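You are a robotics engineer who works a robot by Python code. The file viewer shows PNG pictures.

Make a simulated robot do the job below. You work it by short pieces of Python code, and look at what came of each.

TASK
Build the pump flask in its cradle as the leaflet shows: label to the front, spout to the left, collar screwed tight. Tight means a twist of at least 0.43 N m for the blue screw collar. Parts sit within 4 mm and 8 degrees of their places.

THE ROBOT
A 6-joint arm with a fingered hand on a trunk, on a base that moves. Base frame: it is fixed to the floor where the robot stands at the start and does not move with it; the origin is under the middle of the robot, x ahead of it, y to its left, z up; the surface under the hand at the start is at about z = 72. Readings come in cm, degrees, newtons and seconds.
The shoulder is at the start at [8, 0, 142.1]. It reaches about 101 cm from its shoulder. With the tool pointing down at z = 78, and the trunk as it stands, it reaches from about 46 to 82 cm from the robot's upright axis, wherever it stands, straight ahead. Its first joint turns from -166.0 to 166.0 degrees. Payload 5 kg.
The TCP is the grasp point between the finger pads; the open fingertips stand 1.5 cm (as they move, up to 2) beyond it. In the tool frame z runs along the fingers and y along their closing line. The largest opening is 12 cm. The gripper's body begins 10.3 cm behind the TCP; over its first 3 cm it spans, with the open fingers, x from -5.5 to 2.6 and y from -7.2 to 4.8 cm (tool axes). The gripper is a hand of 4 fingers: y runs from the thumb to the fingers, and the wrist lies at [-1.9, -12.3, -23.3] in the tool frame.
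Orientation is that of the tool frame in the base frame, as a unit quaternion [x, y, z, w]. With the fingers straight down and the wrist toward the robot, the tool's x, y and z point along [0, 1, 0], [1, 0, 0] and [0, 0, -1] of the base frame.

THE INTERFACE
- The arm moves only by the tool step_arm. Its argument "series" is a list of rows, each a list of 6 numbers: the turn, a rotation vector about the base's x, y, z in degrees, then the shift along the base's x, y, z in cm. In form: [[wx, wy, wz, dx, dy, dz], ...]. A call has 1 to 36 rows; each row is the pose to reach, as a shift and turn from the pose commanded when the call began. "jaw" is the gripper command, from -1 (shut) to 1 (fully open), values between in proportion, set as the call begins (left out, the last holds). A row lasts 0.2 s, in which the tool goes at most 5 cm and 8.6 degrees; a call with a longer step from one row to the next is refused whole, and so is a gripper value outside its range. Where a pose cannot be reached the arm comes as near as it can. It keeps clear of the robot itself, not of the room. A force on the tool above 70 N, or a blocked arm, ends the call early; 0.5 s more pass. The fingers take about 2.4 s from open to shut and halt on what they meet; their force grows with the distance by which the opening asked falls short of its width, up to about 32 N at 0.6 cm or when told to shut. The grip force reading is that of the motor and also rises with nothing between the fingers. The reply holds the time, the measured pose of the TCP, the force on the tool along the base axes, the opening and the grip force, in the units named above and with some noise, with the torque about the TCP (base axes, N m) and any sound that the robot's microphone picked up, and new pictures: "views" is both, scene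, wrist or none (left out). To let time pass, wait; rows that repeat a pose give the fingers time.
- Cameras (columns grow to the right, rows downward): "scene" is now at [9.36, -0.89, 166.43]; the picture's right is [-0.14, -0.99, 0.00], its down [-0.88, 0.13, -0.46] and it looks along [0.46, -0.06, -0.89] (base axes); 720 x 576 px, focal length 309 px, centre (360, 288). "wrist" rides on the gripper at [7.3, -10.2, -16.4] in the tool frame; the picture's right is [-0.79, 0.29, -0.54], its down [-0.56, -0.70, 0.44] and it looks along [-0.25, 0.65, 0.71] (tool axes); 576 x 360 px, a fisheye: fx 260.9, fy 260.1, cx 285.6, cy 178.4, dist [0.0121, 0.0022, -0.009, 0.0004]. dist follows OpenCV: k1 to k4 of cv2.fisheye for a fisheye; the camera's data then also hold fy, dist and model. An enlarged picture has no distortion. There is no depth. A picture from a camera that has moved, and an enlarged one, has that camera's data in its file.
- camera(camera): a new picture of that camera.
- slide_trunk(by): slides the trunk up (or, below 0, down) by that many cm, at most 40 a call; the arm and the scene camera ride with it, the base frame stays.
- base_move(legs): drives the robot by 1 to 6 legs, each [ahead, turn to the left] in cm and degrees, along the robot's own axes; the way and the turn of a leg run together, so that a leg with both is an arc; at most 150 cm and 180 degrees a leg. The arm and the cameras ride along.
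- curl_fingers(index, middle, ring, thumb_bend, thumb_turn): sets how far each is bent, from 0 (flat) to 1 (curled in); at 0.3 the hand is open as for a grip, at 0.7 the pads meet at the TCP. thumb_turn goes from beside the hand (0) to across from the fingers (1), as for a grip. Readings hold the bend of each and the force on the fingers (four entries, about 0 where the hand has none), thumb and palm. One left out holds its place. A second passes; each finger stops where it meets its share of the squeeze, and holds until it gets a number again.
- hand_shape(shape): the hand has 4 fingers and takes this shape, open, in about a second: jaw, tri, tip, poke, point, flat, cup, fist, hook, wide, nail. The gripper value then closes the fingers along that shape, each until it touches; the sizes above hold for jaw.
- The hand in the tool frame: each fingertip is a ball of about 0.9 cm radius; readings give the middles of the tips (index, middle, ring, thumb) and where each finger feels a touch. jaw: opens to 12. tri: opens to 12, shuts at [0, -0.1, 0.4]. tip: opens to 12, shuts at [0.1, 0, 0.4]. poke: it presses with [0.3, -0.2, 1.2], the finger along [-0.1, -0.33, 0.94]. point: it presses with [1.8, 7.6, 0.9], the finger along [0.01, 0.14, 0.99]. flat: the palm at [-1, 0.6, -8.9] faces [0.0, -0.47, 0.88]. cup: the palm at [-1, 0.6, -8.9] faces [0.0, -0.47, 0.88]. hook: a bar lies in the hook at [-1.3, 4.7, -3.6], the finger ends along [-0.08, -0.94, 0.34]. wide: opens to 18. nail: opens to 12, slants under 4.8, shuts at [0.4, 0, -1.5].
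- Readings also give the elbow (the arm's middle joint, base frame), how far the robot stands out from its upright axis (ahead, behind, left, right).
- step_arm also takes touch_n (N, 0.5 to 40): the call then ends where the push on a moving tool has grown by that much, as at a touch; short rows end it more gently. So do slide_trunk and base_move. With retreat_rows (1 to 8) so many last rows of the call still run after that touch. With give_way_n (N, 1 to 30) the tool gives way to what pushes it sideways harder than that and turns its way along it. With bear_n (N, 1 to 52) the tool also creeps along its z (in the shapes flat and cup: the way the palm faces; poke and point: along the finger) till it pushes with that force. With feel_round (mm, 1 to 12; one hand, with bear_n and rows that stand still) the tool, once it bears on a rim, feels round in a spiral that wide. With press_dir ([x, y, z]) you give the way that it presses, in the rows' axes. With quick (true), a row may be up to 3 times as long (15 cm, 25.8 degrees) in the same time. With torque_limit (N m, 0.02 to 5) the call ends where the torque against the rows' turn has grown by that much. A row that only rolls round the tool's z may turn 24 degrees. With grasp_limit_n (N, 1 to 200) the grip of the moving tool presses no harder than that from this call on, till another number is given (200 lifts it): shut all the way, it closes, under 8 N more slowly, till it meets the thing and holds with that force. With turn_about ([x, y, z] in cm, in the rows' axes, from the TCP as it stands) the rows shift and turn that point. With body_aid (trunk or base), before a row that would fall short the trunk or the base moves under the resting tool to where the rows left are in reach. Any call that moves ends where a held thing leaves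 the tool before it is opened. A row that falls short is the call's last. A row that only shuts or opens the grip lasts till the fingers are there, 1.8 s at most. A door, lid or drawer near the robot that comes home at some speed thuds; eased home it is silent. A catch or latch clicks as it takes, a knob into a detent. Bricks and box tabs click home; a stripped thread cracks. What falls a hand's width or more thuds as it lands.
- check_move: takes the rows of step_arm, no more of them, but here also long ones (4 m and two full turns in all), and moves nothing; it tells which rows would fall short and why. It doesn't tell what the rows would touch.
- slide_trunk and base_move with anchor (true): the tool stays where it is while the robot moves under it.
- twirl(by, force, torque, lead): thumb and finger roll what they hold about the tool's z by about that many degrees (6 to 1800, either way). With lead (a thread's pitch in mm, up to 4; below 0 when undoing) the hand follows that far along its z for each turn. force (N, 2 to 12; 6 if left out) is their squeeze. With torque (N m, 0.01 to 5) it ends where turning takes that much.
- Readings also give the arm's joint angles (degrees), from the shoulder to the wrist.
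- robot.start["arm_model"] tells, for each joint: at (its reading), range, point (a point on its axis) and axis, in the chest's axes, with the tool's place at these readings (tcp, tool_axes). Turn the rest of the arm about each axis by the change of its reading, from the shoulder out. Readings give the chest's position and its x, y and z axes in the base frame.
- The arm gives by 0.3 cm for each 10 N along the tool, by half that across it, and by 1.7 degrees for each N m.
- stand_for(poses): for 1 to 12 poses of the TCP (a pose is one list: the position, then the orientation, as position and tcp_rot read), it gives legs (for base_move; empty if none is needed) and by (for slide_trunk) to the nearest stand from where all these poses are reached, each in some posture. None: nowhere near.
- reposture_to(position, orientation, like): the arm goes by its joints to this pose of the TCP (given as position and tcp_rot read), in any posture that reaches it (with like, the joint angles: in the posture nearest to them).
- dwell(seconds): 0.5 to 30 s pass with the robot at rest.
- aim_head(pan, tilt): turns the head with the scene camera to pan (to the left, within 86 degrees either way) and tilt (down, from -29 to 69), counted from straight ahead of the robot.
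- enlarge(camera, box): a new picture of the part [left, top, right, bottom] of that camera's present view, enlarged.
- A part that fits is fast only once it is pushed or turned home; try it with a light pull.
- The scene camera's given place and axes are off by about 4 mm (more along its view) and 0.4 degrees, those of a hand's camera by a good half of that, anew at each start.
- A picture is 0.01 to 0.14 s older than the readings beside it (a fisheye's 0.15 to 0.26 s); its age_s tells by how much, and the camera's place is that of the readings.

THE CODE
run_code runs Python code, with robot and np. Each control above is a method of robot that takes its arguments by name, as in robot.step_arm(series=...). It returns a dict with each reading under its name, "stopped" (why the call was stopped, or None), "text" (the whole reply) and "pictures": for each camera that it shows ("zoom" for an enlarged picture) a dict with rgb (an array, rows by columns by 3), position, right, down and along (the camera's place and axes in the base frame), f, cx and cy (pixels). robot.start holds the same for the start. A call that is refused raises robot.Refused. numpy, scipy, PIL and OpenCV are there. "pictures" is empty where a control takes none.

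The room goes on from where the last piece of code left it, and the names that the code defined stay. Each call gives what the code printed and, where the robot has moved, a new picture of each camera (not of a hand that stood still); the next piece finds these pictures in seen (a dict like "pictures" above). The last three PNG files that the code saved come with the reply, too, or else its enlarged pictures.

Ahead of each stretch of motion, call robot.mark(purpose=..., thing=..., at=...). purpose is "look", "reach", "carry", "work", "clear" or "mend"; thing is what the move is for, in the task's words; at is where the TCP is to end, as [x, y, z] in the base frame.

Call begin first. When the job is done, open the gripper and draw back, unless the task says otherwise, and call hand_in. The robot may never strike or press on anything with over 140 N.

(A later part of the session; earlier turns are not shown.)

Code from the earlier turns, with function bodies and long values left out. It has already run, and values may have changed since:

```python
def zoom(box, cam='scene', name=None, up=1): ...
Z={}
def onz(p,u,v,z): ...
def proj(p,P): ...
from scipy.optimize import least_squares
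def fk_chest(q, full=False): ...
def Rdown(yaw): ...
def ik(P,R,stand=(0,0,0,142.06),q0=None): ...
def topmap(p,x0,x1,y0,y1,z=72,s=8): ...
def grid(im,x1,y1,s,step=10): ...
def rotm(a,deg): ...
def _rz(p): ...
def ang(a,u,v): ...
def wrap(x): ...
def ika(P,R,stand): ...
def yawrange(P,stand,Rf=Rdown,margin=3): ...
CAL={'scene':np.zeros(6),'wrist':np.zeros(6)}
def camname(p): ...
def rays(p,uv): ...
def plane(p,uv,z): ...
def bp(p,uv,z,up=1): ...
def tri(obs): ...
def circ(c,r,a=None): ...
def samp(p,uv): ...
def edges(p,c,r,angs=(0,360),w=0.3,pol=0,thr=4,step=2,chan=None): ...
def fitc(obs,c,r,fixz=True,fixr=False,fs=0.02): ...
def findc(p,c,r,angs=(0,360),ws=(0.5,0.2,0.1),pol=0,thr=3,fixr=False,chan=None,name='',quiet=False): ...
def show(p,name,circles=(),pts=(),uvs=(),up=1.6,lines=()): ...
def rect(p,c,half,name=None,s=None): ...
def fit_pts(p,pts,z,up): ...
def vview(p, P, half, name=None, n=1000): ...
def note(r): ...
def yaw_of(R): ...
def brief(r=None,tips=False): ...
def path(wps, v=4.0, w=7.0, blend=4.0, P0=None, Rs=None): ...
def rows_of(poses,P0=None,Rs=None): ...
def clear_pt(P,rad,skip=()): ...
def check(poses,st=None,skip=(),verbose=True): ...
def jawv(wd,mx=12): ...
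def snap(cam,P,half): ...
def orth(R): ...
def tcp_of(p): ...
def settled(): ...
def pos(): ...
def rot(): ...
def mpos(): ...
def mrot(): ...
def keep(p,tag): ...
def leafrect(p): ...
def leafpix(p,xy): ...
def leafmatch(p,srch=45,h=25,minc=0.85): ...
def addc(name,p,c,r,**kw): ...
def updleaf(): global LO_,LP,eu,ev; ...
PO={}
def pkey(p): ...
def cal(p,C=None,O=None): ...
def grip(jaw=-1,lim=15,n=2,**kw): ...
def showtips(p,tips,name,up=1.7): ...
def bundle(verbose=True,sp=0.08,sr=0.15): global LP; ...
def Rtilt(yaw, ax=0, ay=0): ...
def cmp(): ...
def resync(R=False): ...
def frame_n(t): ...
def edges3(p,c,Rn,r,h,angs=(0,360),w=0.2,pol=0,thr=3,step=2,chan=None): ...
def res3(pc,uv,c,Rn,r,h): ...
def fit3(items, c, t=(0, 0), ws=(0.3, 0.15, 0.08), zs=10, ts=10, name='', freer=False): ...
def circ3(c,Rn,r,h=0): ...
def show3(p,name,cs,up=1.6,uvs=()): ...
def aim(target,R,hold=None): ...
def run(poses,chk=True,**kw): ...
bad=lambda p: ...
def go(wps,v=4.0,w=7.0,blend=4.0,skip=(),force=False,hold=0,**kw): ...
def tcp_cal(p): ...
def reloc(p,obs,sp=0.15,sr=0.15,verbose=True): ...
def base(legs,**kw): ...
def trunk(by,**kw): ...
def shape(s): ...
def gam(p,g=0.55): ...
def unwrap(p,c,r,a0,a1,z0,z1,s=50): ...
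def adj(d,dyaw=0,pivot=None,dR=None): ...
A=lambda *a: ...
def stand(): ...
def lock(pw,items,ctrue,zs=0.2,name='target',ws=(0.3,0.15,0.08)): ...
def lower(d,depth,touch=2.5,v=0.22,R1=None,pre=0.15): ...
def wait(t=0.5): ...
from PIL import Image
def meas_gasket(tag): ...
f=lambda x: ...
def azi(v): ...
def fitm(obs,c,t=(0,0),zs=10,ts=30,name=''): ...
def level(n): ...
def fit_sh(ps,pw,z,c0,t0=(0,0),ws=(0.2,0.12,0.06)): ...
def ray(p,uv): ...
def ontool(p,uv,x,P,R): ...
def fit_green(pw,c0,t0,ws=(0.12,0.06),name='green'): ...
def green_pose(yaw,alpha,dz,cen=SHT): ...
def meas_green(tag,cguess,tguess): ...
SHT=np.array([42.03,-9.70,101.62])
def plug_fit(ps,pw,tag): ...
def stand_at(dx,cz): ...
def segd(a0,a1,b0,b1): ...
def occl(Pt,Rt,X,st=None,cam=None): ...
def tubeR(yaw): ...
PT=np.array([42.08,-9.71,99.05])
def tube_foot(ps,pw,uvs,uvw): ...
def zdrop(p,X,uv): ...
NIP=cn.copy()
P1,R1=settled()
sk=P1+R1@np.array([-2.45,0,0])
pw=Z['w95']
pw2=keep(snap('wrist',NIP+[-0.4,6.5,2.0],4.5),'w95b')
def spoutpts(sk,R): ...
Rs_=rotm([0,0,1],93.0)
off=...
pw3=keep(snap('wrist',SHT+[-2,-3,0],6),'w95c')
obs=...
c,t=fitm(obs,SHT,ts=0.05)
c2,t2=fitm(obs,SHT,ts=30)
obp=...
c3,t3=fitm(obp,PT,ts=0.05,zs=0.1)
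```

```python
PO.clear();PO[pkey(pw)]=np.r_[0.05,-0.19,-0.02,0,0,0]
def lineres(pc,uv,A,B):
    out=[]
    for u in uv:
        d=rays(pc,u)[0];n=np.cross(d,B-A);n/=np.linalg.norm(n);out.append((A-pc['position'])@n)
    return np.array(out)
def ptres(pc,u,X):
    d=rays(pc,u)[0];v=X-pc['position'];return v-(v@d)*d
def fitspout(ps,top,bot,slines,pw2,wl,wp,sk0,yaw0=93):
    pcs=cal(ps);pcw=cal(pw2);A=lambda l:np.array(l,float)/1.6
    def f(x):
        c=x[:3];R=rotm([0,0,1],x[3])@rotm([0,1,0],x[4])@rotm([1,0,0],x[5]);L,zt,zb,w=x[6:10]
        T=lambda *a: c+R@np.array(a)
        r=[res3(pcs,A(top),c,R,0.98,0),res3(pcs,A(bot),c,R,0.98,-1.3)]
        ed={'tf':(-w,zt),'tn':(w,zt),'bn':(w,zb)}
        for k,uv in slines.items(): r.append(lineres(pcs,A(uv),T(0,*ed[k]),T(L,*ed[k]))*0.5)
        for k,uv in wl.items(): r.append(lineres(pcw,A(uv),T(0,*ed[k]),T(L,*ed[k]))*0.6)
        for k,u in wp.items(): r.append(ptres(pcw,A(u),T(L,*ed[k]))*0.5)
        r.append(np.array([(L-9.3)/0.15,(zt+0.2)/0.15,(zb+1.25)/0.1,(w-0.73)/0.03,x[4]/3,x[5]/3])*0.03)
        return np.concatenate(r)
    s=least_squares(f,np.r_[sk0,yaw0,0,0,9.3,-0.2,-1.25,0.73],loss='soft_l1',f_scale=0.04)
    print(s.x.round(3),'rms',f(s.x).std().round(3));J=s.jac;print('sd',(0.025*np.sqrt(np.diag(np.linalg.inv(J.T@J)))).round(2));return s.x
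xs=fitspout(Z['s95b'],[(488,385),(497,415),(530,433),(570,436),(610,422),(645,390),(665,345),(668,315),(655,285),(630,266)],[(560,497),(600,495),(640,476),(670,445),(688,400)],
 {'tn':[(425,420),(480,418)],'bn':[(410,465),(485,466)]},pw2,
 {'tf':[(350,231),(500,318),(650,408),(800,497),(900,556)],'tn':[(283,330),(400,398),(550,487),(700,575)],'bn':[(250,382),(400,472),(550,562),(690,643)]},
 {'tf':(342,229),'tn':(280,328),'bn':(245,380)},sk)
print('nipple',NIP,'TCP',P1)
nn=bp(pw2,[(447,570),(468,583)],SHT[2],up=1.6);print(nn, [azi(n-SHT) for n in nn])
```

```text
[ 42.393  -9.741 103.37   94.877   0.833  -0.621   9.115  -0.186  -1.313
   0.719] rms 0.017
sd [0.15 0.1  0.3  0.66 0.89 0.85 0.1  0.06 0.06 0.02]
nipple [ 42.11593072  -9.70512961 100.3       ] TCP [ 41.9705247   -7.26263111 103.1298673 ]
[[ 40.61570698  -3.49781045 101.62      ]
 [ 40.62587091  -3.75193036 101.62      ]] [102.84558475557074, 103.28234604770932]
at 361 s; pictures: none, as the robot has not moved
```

```python
resync();PO.clear()
r=lower([-0.30,0.0,0],1.25,touch=1.5,v=0.3,pre=0.05);wait(0.5)
P1,R1=settled();print(P1)
ps=keep(snap('scene',NIP+[0,0,0.6],3.2),'s96');pw2=keep(snap('wrist',NIP+[-0.4,6.5,1.0],4.5),'w96')
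sk=np.array([NIP[0],NIP[1],102.0])
show3(ps,'a.png',[circ(sk,0.98),circ(sk-[0,0,1.3],0.98),circ(NIP,0.48)]);show3(pw2,'b.png',[circ(SHT,6.33)])
```

```text
t363.2 p[41.9, -7.14, 102.04] yaw3.0 zax[3.2 0.4] F[-0.8, -0.3, 0.3] T[-0.01, 0.02, 0.0] w1.28 gf7.4 ff[3.9, 3.2, 0.0, 0.0, 7.0, 0.1] stop=None
   tips [[1.11, 1.5, 0.49], [-1.09, 1.57, 0.5], [-3.29, -0.48, -7.9], [0.01, -1.53, 0.36]] bend [0.66, 0.65, 1.0, 0.66, 1.0]
   > touch: [[1.11, 0.83, 0.42], [-1.09, 0.94, 0.46], -, [-0.02, -0.69, 0.41]]
   > joints allow a turn about the tool's z of: [70.0, -140.0]
   went [-0.3   0.   -1.25]
t363.7 p[41.9, -7.14, 102.02] yaw3.0 zax[3.1 0.5] F[0.1, -0.4, 0.4] T[0.02, 0.03, 0.01] w1.28 gf8.1 ff[3.9, 3.2, 0.1, 0.0, 7.1, 0.0] stop=None
   > mean force: [-0.26, 0.11, -0.44]
   > touch: [[1.09, 0.89, 0.45], [-1.14, 0.92, 0.33], -, [-0.07, -0.68, 0.4]]
[ 41.68946301  -7.32759128 102.09262341]
at 364 s; pictures: scene, wrist, a.png, b.png
```

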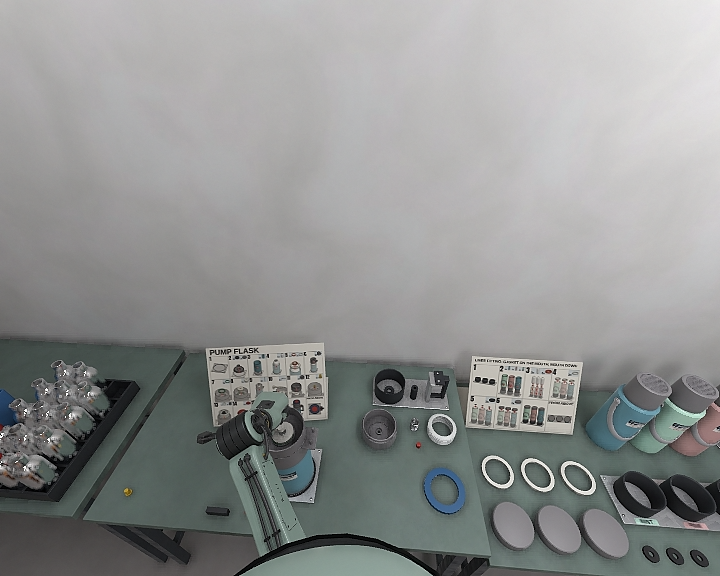

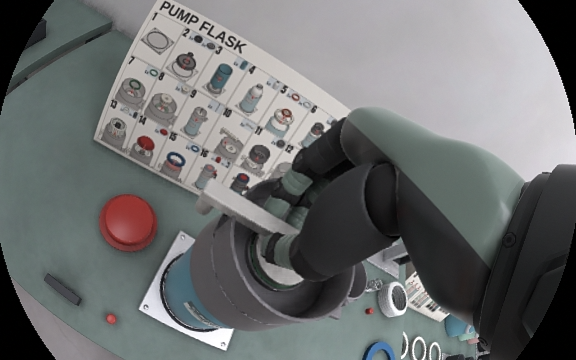

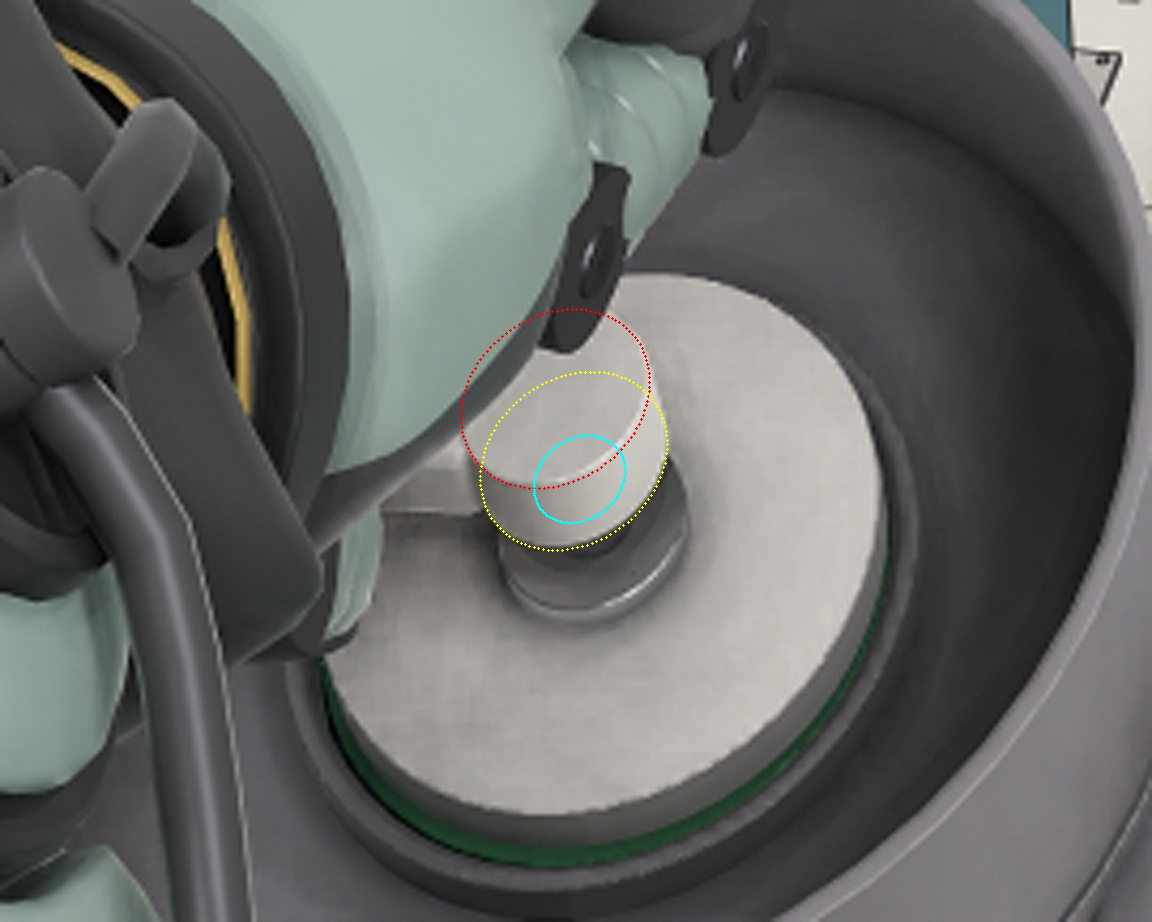

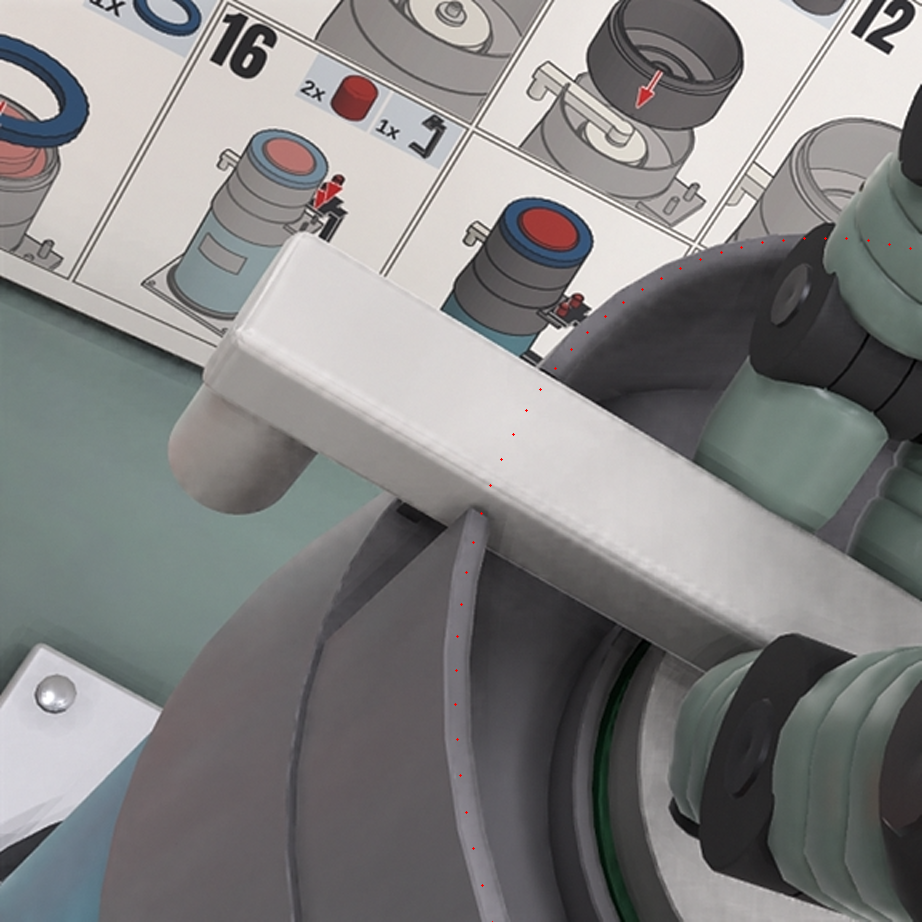

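```python
resync()
r=lower([0.06,0.04,0],1.7,touch=3.0,v=0.2,pre=0.05);wait(0.5)
P1,R1=settled();print(P1)
ps=keep(snap('scene',NIP+[0,0,0.3],3.2),'s97');pw2=keep(snap('wrist',NIP+[-0.4,4.5,0.0],5.5),'w97')
sk=np.array([NIP[0],NIP[1],100.7])
show3(ps,'a.png',[circ(sk,0.98),circ(sk-[0,0,1.3],0.98),circ(NIP,0.48)]);show3(pw2,'b.png',[circ(SHT,6.33)])
```

```text
t366.6 p[42.04, -7.0, 100.51] yaw3.2 zax[3.2 0.3] F[0.6, 0.2, 0.5] T[-0.02, 0.0, 0.0] w1.25 gf7.7 ff[3.9, 3.7, 0.0, 0.0, 7.4, 0.1] stop=stopped in row 12: the force on the tool changed by as much as was asked; the commanded pose now lies on the row's line, as far along as the tool got
   tips [[1.11, 1.5, 0.49], [-1.1, 1.66, 0.43], [-3.29, -0.48, -7.9], [0.01, -1.53, 0.36]] bend [0.66, 0.66, 1.0, 0.66, 1.0]
   > touch: [[1.13, 0.83, 0.33], [-1.08, 0.89, 0.47], -, [0.01, -0.72, 0.43]]
   > joints allow a turn about the tool's z of: [70.0, -140.0]
   > stopped in row 12: the force on the tool changed by as much as was asked; the commanded pose now lies on the row's line, as far along as the tool got
   went [ 0.13  0.17 -1.5 ]
t367.1 p[42.04, -7.0, 100.5] yaw3.2 zax[3.2 0.3] F[1.2, -0.3, 1.8] T[-0.02, 0.02, -0.02] w1.25 gf8.1 ff[3.9, 3.7, 0.0, 0.0, 7.4, 0.0] stop=None
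   > mean force: [-0.12, -0.57, 1.12]
   > touch: [[1.09, 0.79, 0.39], [-1.11, 0.95, 0.39], -, [-0.04, -0.74, 0.39]]
[ 41.81263089  -7.15483119 100.58076735]
at 367 s; pictures: scene, wrist, a.png, b.png
```

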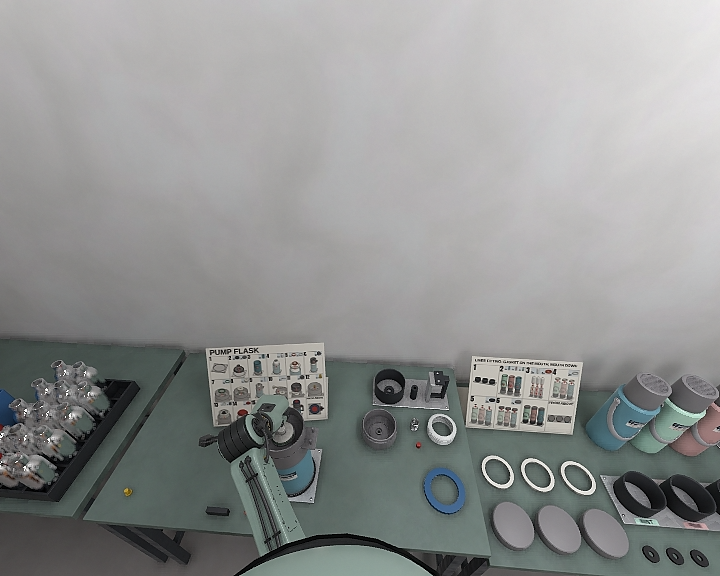

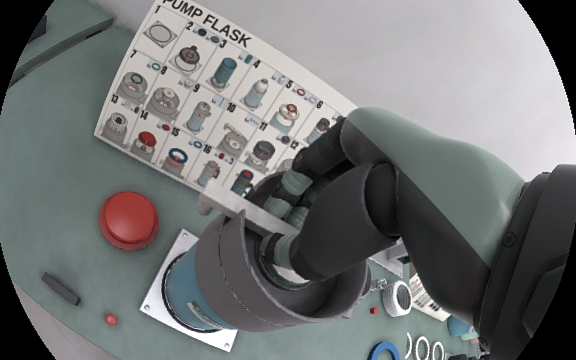

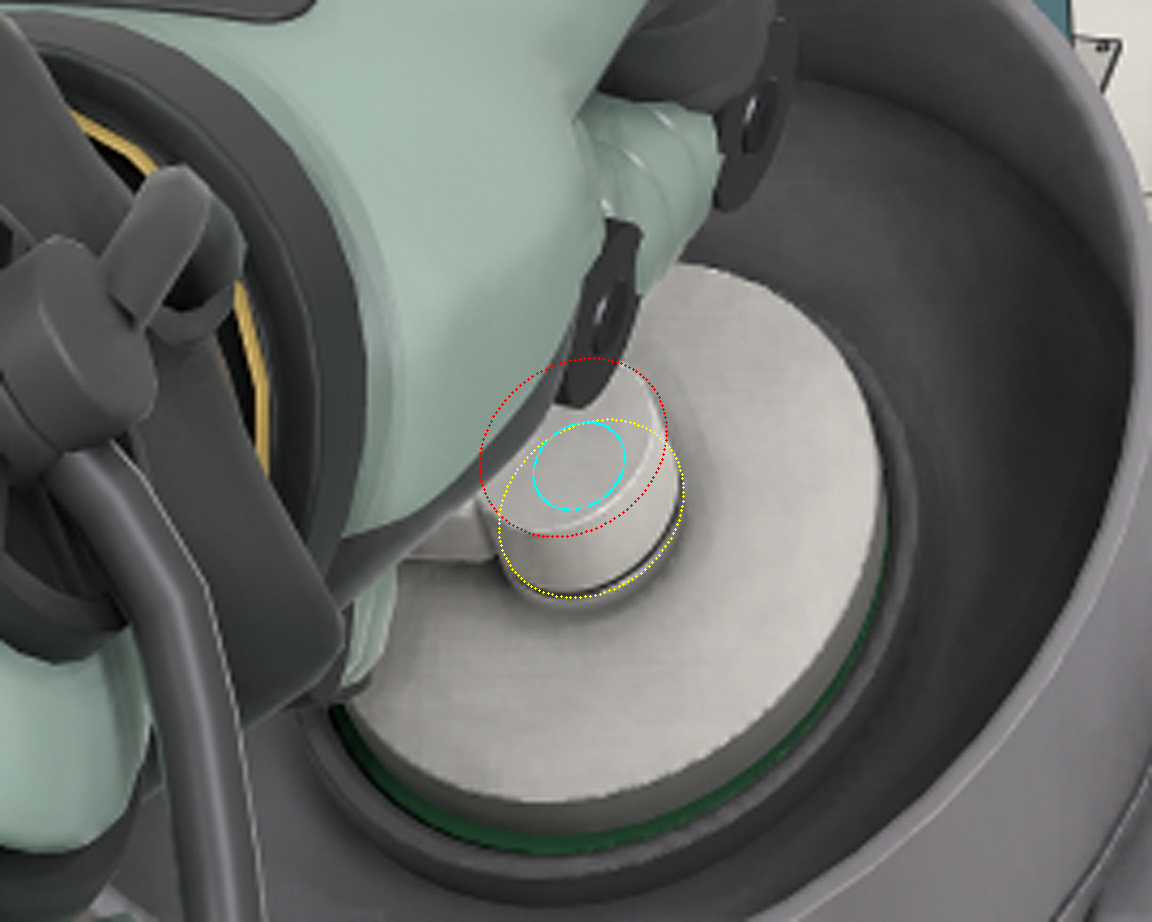

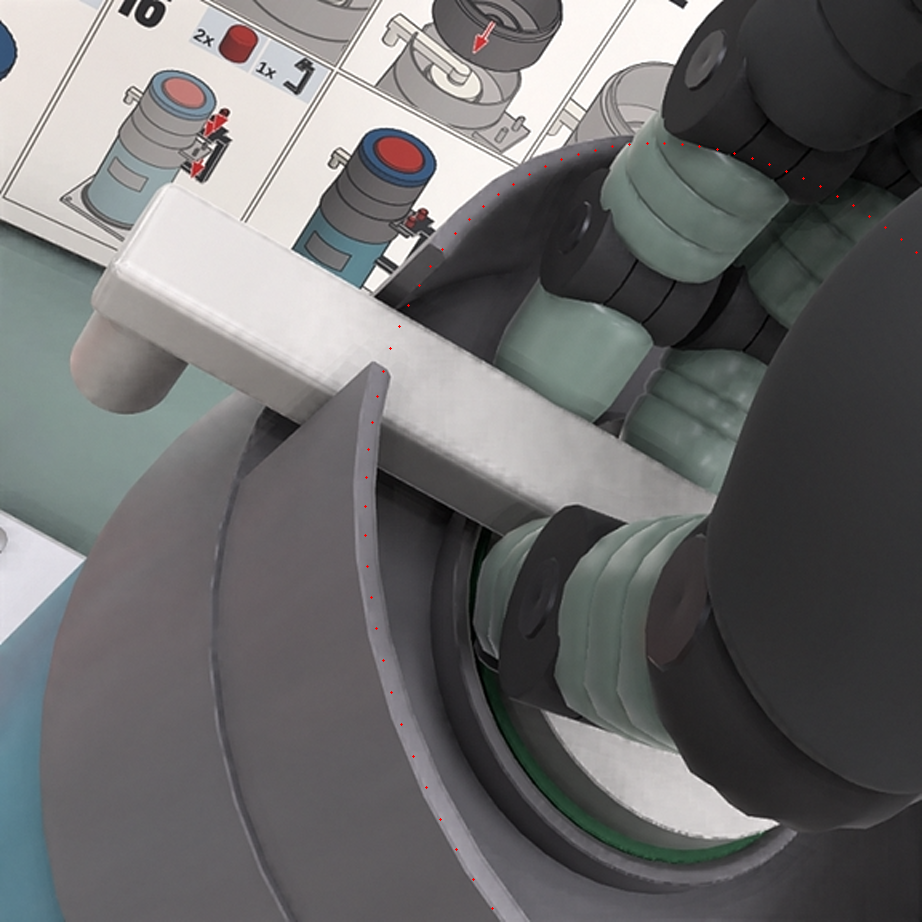

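```python
robot.mark(purpose='work',thing='spout',at=[41.8,-7.2,100.3])
resync()
r=lower([0,0,0],0.35,touch=6.0,v=0.1,pre=0.02);wait(0.5)
P1,R1=settled();print(P1)
ps=keep(snap('scene',NIP+[0,0,0.3],3.2),'s98');pw2=keep(snap('wrist',NIP+[-0.4,4.5,0.0],5.5),'w98')
show3(ps,'a.png',[circ(sk,0.98),circ(sk-[0,0,1.3],0.98),circ(NIP,0.48)]);show3(pw2,'b.png',[circ(SHT,6.33)])
```

```text
t369.4 p[41.99, -7.03, 100.5] yaw3.2 zax[3.2 0.3] F[0.1, -0.1, 1.0] T[-0.06, -0.02, 0.04] w1.31 gf8.0 ff[4.0, 3.6, 0.1, 0.1, 7.5, 0.0] stop=stopped in row 7: the force on the tool changed by as much as was asked; the commanded pose now lies on the row's line, as far along as the tool got
   tips [[1.11, 1.5, 0.49], [-1.1, 1.66, 0.43], [-3.29, -0.48, -7.9], [0.01, -1.53, 0.36]] bend [0.66, 0.66, 1.0, 0.66, 1.0]
   > touch: [[1.16, 0.78, 0.41], [-1.08, 0.97, 0.39], -, [0.0, -0.69, 0.46]]
   > joints allow a turn about the tool's z of: [70.0, -140.0]
   > stopped in row 7: the force on the tool changed by as much as was asked; the commanded pose now lies on the row's line, as far along as the tool got
   went [-0.04 -0.04 -0.01]
t369.9 p[42.0, -7.02, 100.49] yaw3.2 zax[3.2 0.3] F[-0.6, -0.1, 1.0] T[-0.03, 0.0, 0.0] w1.31 gf7.7 ff[4.0, 3.6, 0.1, 0.1, 7.9, 0.0] stop=None
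   > mean force: [-0.06, -0.59, 1.41]
   > touch: [[1.12, 0.77, 0.42], [-1.15, 0.88, 0.41], -, [-0.01, -0.83, 0.41]]
[ 41.78160614  -7.18358424 100.56950365]
at 370 s; pictures: scene, wrist, a.png, b.png
```

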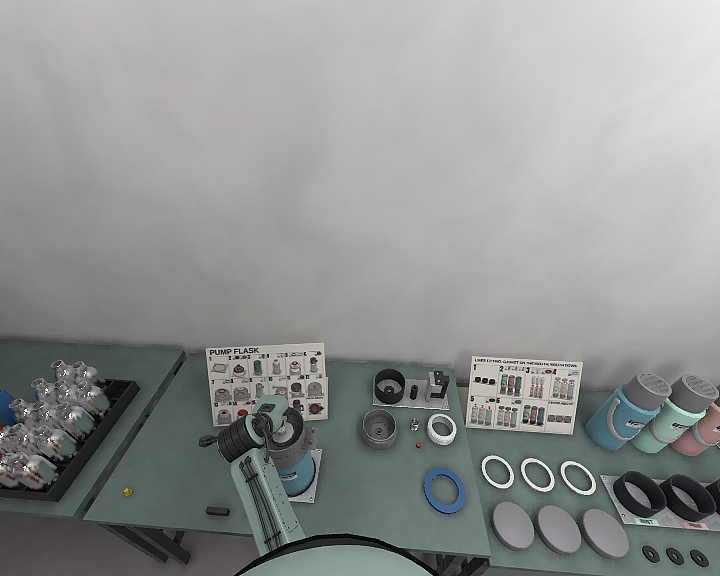

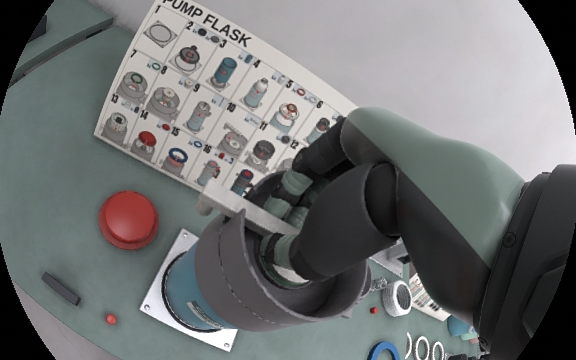

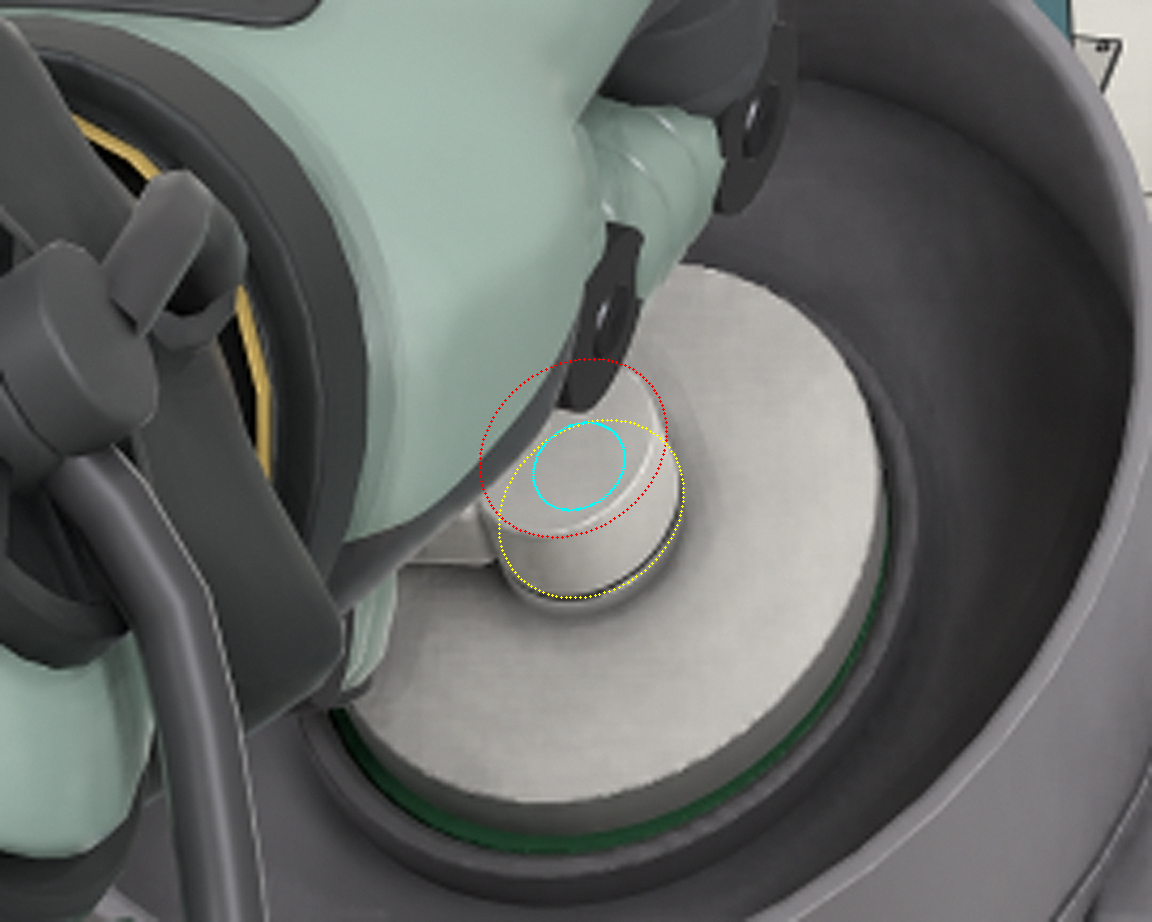

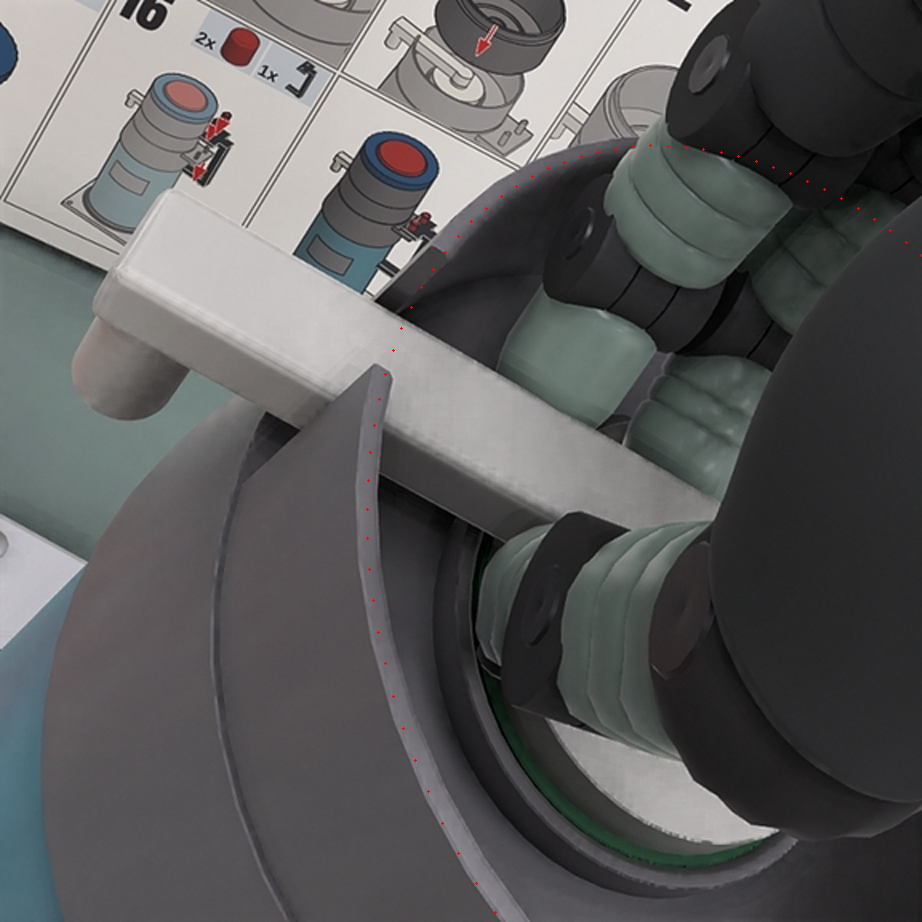

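```python
resync();P0=pos();R0=rot()
Pp=np.array([NIP[0],NIP[1],102.65])-(R0@np.array([-1.1,1.9,0]))*[1,1,0]+[-0.05,0.15,0];print(Pp)
robot.mark(purpose='reach',thing='spout',at=[float(Pp[0]),float(Pp[1]),102.2])
ps_=[(P0,R0)]*3+path([(P0+[0,0,2.1],R0),(Pp,R0)],v=0.7,blend=0.6)
r=run(ps_+[ps_[-1]]*2,jaw=jawv(2.1),grasp_limit_n=200,chk=False);brief(r,True)
P1,R1=settled();print(P1)
ps=keep(snap('scene',NIP+[0,0,0.3],3.2),'s99');pw2=keep(snap('wrist',NIP+[-0.4,3.5,0.0],6.5),'w99')
show3(ps,'a.png',[circ(sk,0.98),circ(sk-[0,0,1.3],0.98),circ(NIP,0.48)]);show3(pw2,'b.png',[circ(SHT,6.33),spoutpts(sk,rotm([0,0,1],94.7))])
```

```text
[ 40.11297493  -8.55728422 102.65      ]
t373.7 p[40.34, -8.46, 102.52] yaw3.0 zax[3.1 0.5] F[-1.2, -0.2, 0.8] T[-0.03, 0.02, -0.01] w2.16 gf0.0 ff[0.0, 0.1, 0.0, 0.0, 0.0, 0.1] stop=None
   tips [[1.03, 1.92, 0.51], [-1.03, 1.91, 0.51], [-3.36, -0.8, -6.46], [-0.04, -2.02, 0.31]] bend [0.63, 0.63, 0.95, 0.62, 1.0]
   > mean force: [0.08, 0.08, 0.0]
   > joints allow a turn about the tool's z of: [60.0, -130.0]
[ 40.22351363  -8.63512584 102.46721761]
at 374 s; pictures: scene, wrist, a.png, b.png
```

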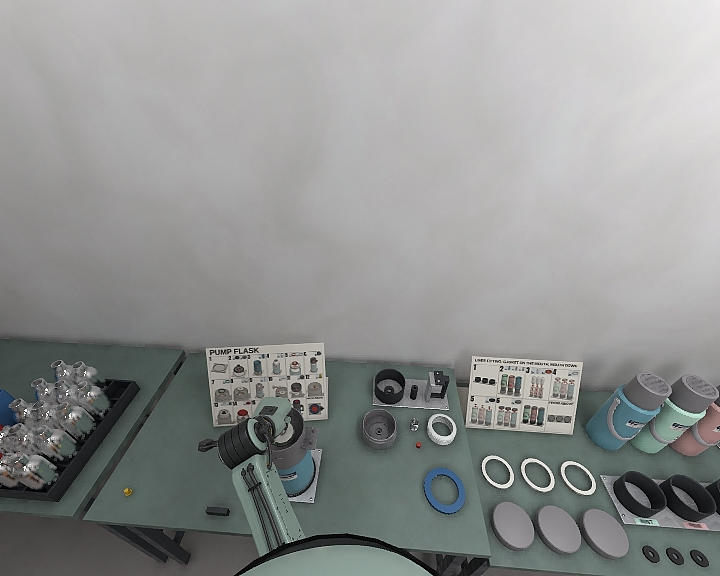

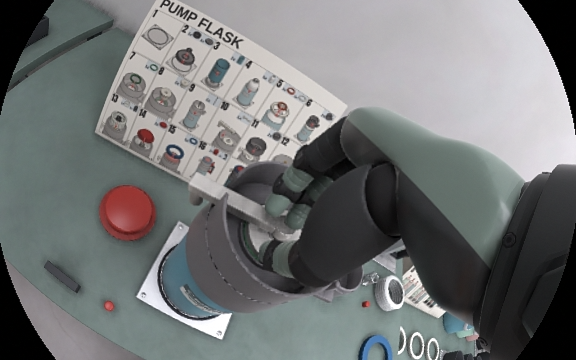

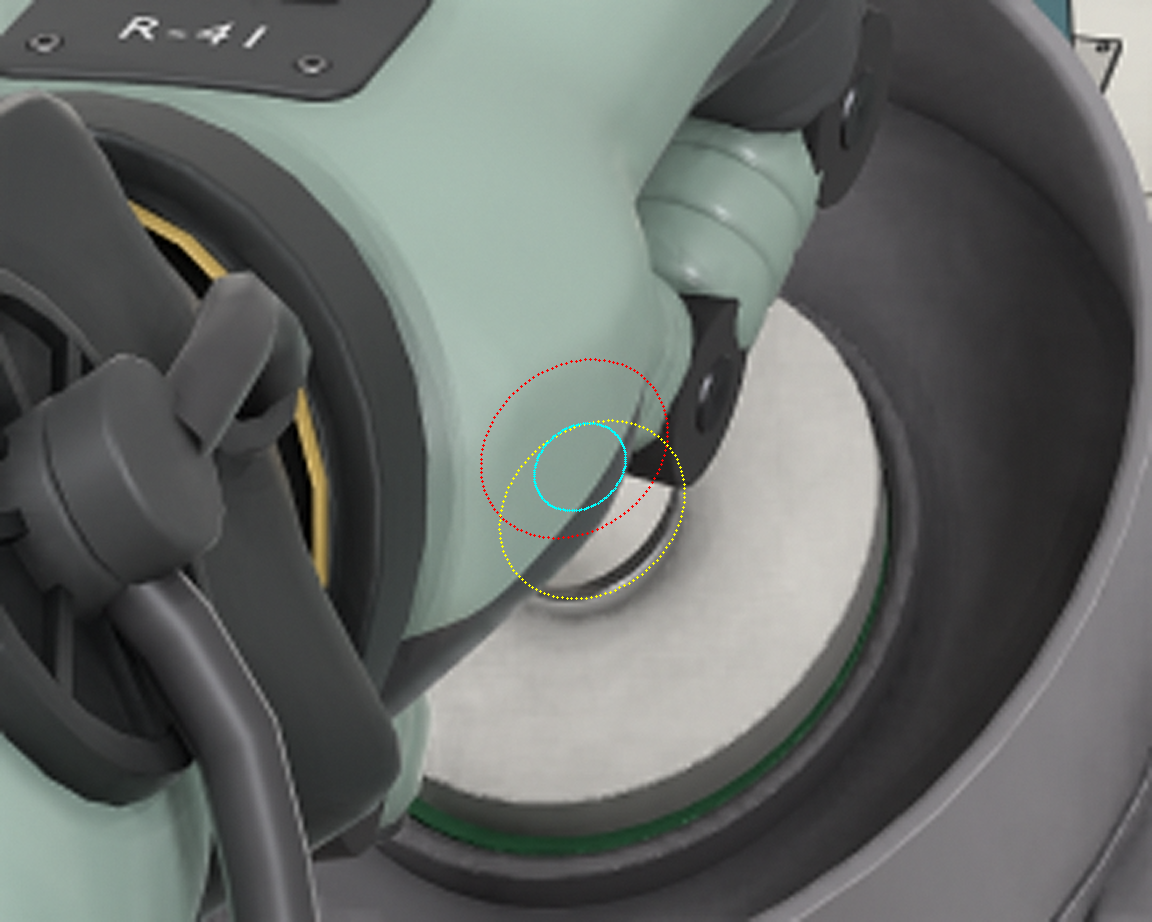

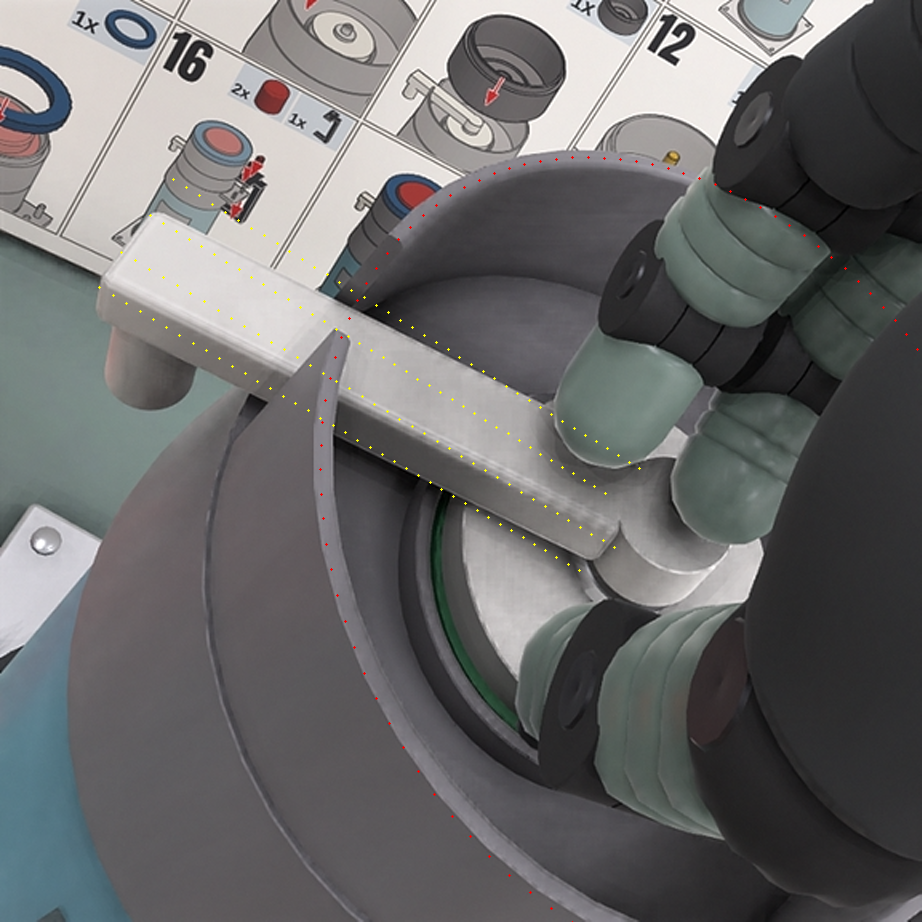

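```python
robot.mark(purpose='work',thing='spout',at=[40.1,-8.5,101.9])
resync()
r=lower([-0.15,0.12,0],0.9,touch=9.0,v=0.12,pre=0.02);wait(0.5)
P1,R1=settled();print(P1)
ps=keep(snap('scene',NIP+[0,0,0.3],3.2),'s100');pw2=keep(snap('wrist',NIP+[-0.4,3.5,0.0],6.5),'w100')
show3(ps,'a.png',[circ(sk,0.98),circ(sk-[0,0,1.3],0.98),circ(NIP,0.48)]);show3(pw2,'b.png',[circ(SHT,6.33),spoutpts(sk,rotm([0,0,1],94.7))])
```

```text
t376.3 p[40.23, -8.39, 102.02] yaw3.0 zax[3.6 0.5] F[0.3, -0.6, 7.1] T[-0.03, -0.14, -0.02] w2.17 gf0.0 ff[2.3, 5.1, 0.0, 0.1, 0.0, 0.0] stop=None
   tips [[1.03, 1.92, 0.51], [-1.03, 1.91, 0.51], [-3.36, -0.8, -6.46], [-0.04, -2.02, 0.31]] bend [0.63, 0.64, 0.95, 0.62, 1.0]
   > touch: [[1.25, 2.02, 1.47], [-1.65, 1.58, 1.55], -, -]
   > joints allow a turn about the tool's z of: [60.0, -130.0]
   > heard: snap
   went [-0.15  0.12 -0.9 ]
t376.8 p[40.22, -8.38, 102.01] yaw3.0 zax[3.7 0.6] F[-0.4, -0.1, 7.7] T[-0.04, -0.13, -0.01] w2.18 gf0.0 ff[2.4, 4.9, 0.0, 0.1, 0.0, 0.0] stop=None
   > mean force: [0.17, -0.34, 7.47]
   > touch: [[1.18, 1.97, 1.51], [-1.58, 1.64, 1.49], -, -]
[ 39.99058131  -8.56719416 102.01612215]
at 377 s; pictures: scene, wrist, a.png, b.png
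```

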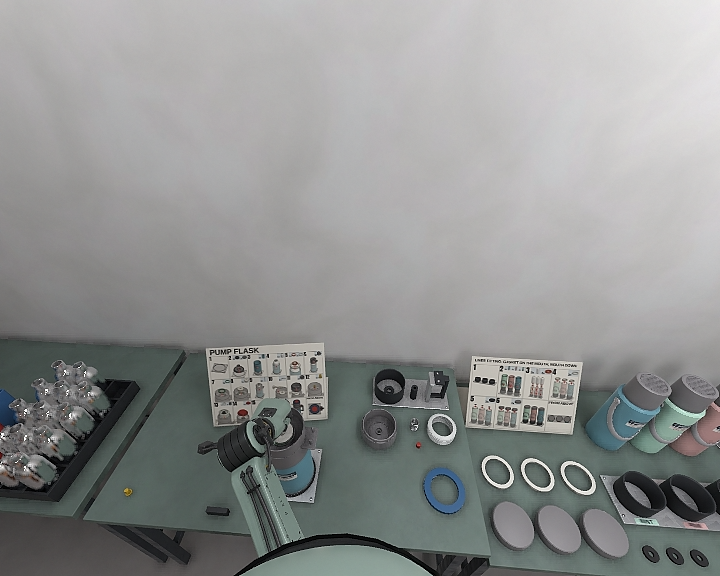

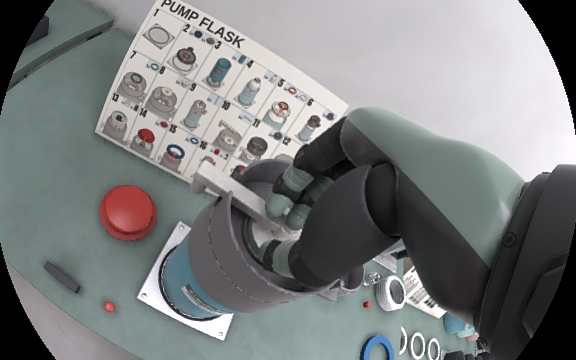

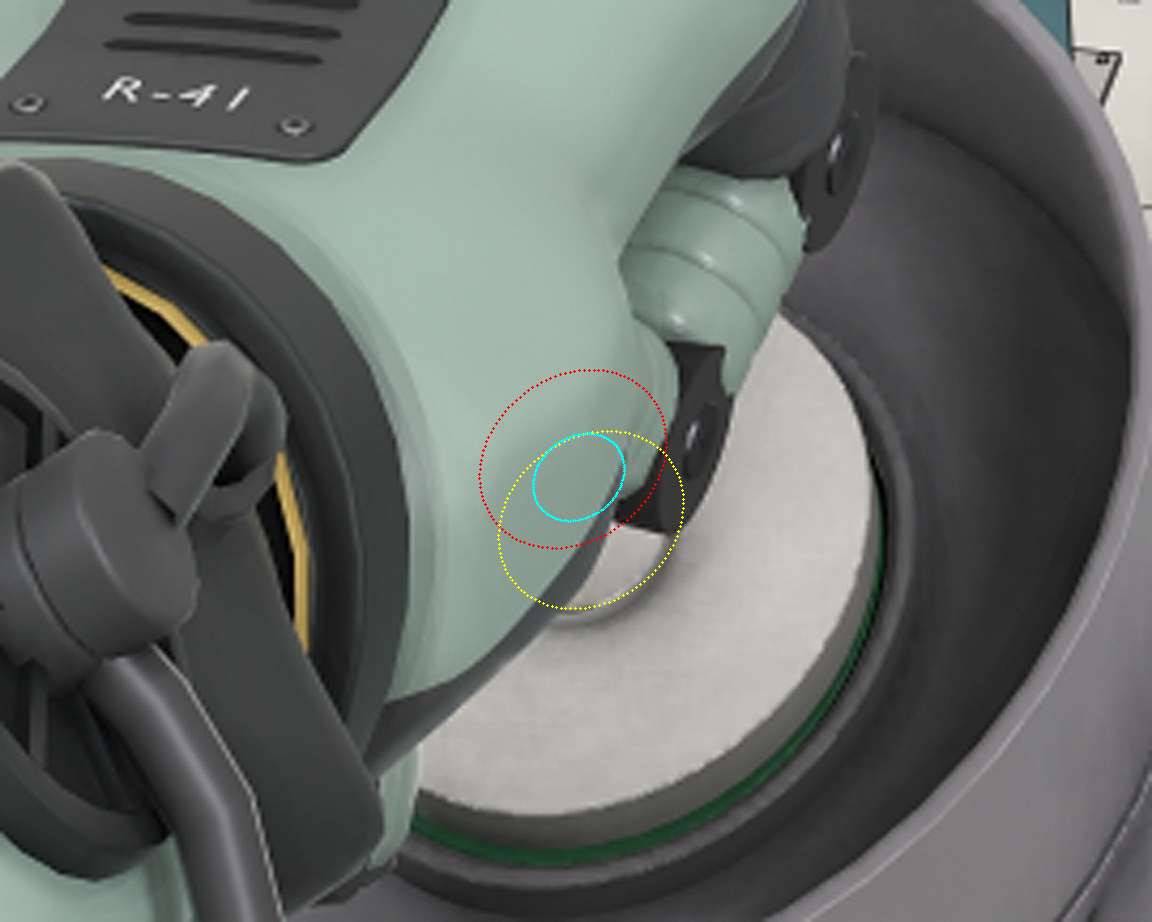

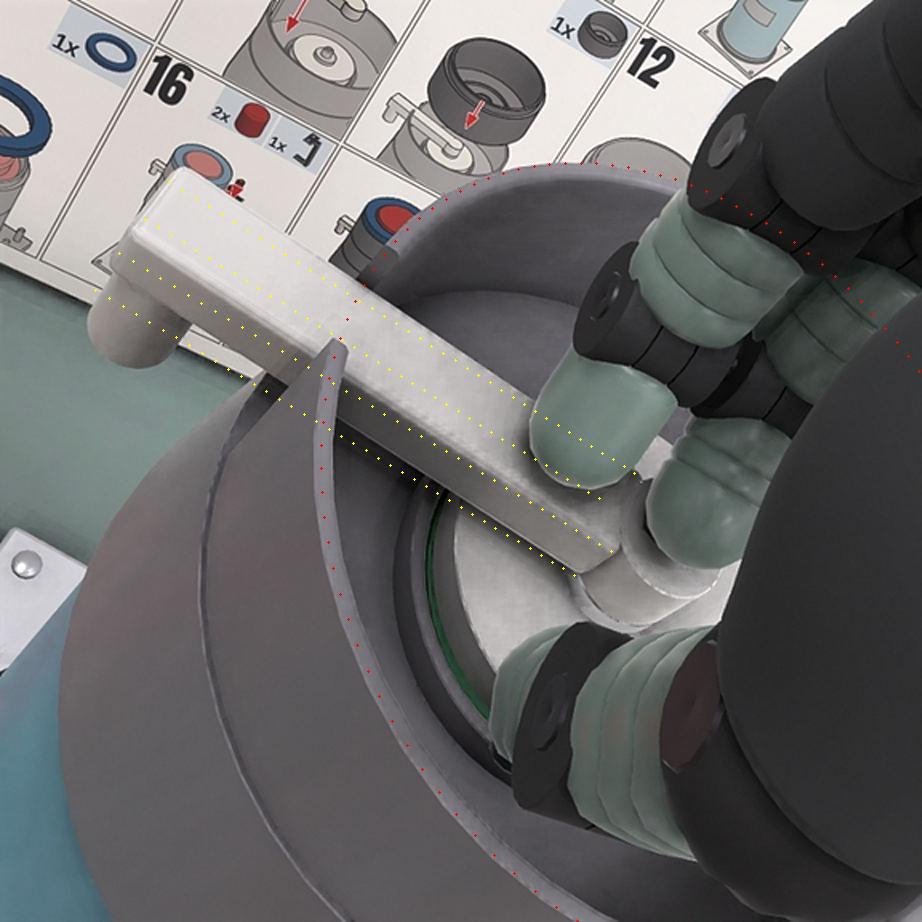

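```python
UP=np.array([59.46,-36.3,78.2])
pu=keep(snap('scene',UP-[0,0,2],8),'upS2');show3(pu,'a.png',[circ(UP,5.6),circ(UP,6.4)])
Image.fromarray(Z['upW2']['rgb']).resize((1000,int(1000*Z['upW2']['rgb'].shape[0]/Z['upW2']['rgb'].shape[1])),Image.LANCZOS).save('b.png')
Image.fromarray(Z['upW']['rgb']).resize((1000,int(1000*Z['upW']['rgb'].shape[0]/Z['upW']['rgb'].shape[1])),Image.LANCZOS).save('c.png')
```

```text
at 377 s; pictures: a.png, b.png, c.png
```

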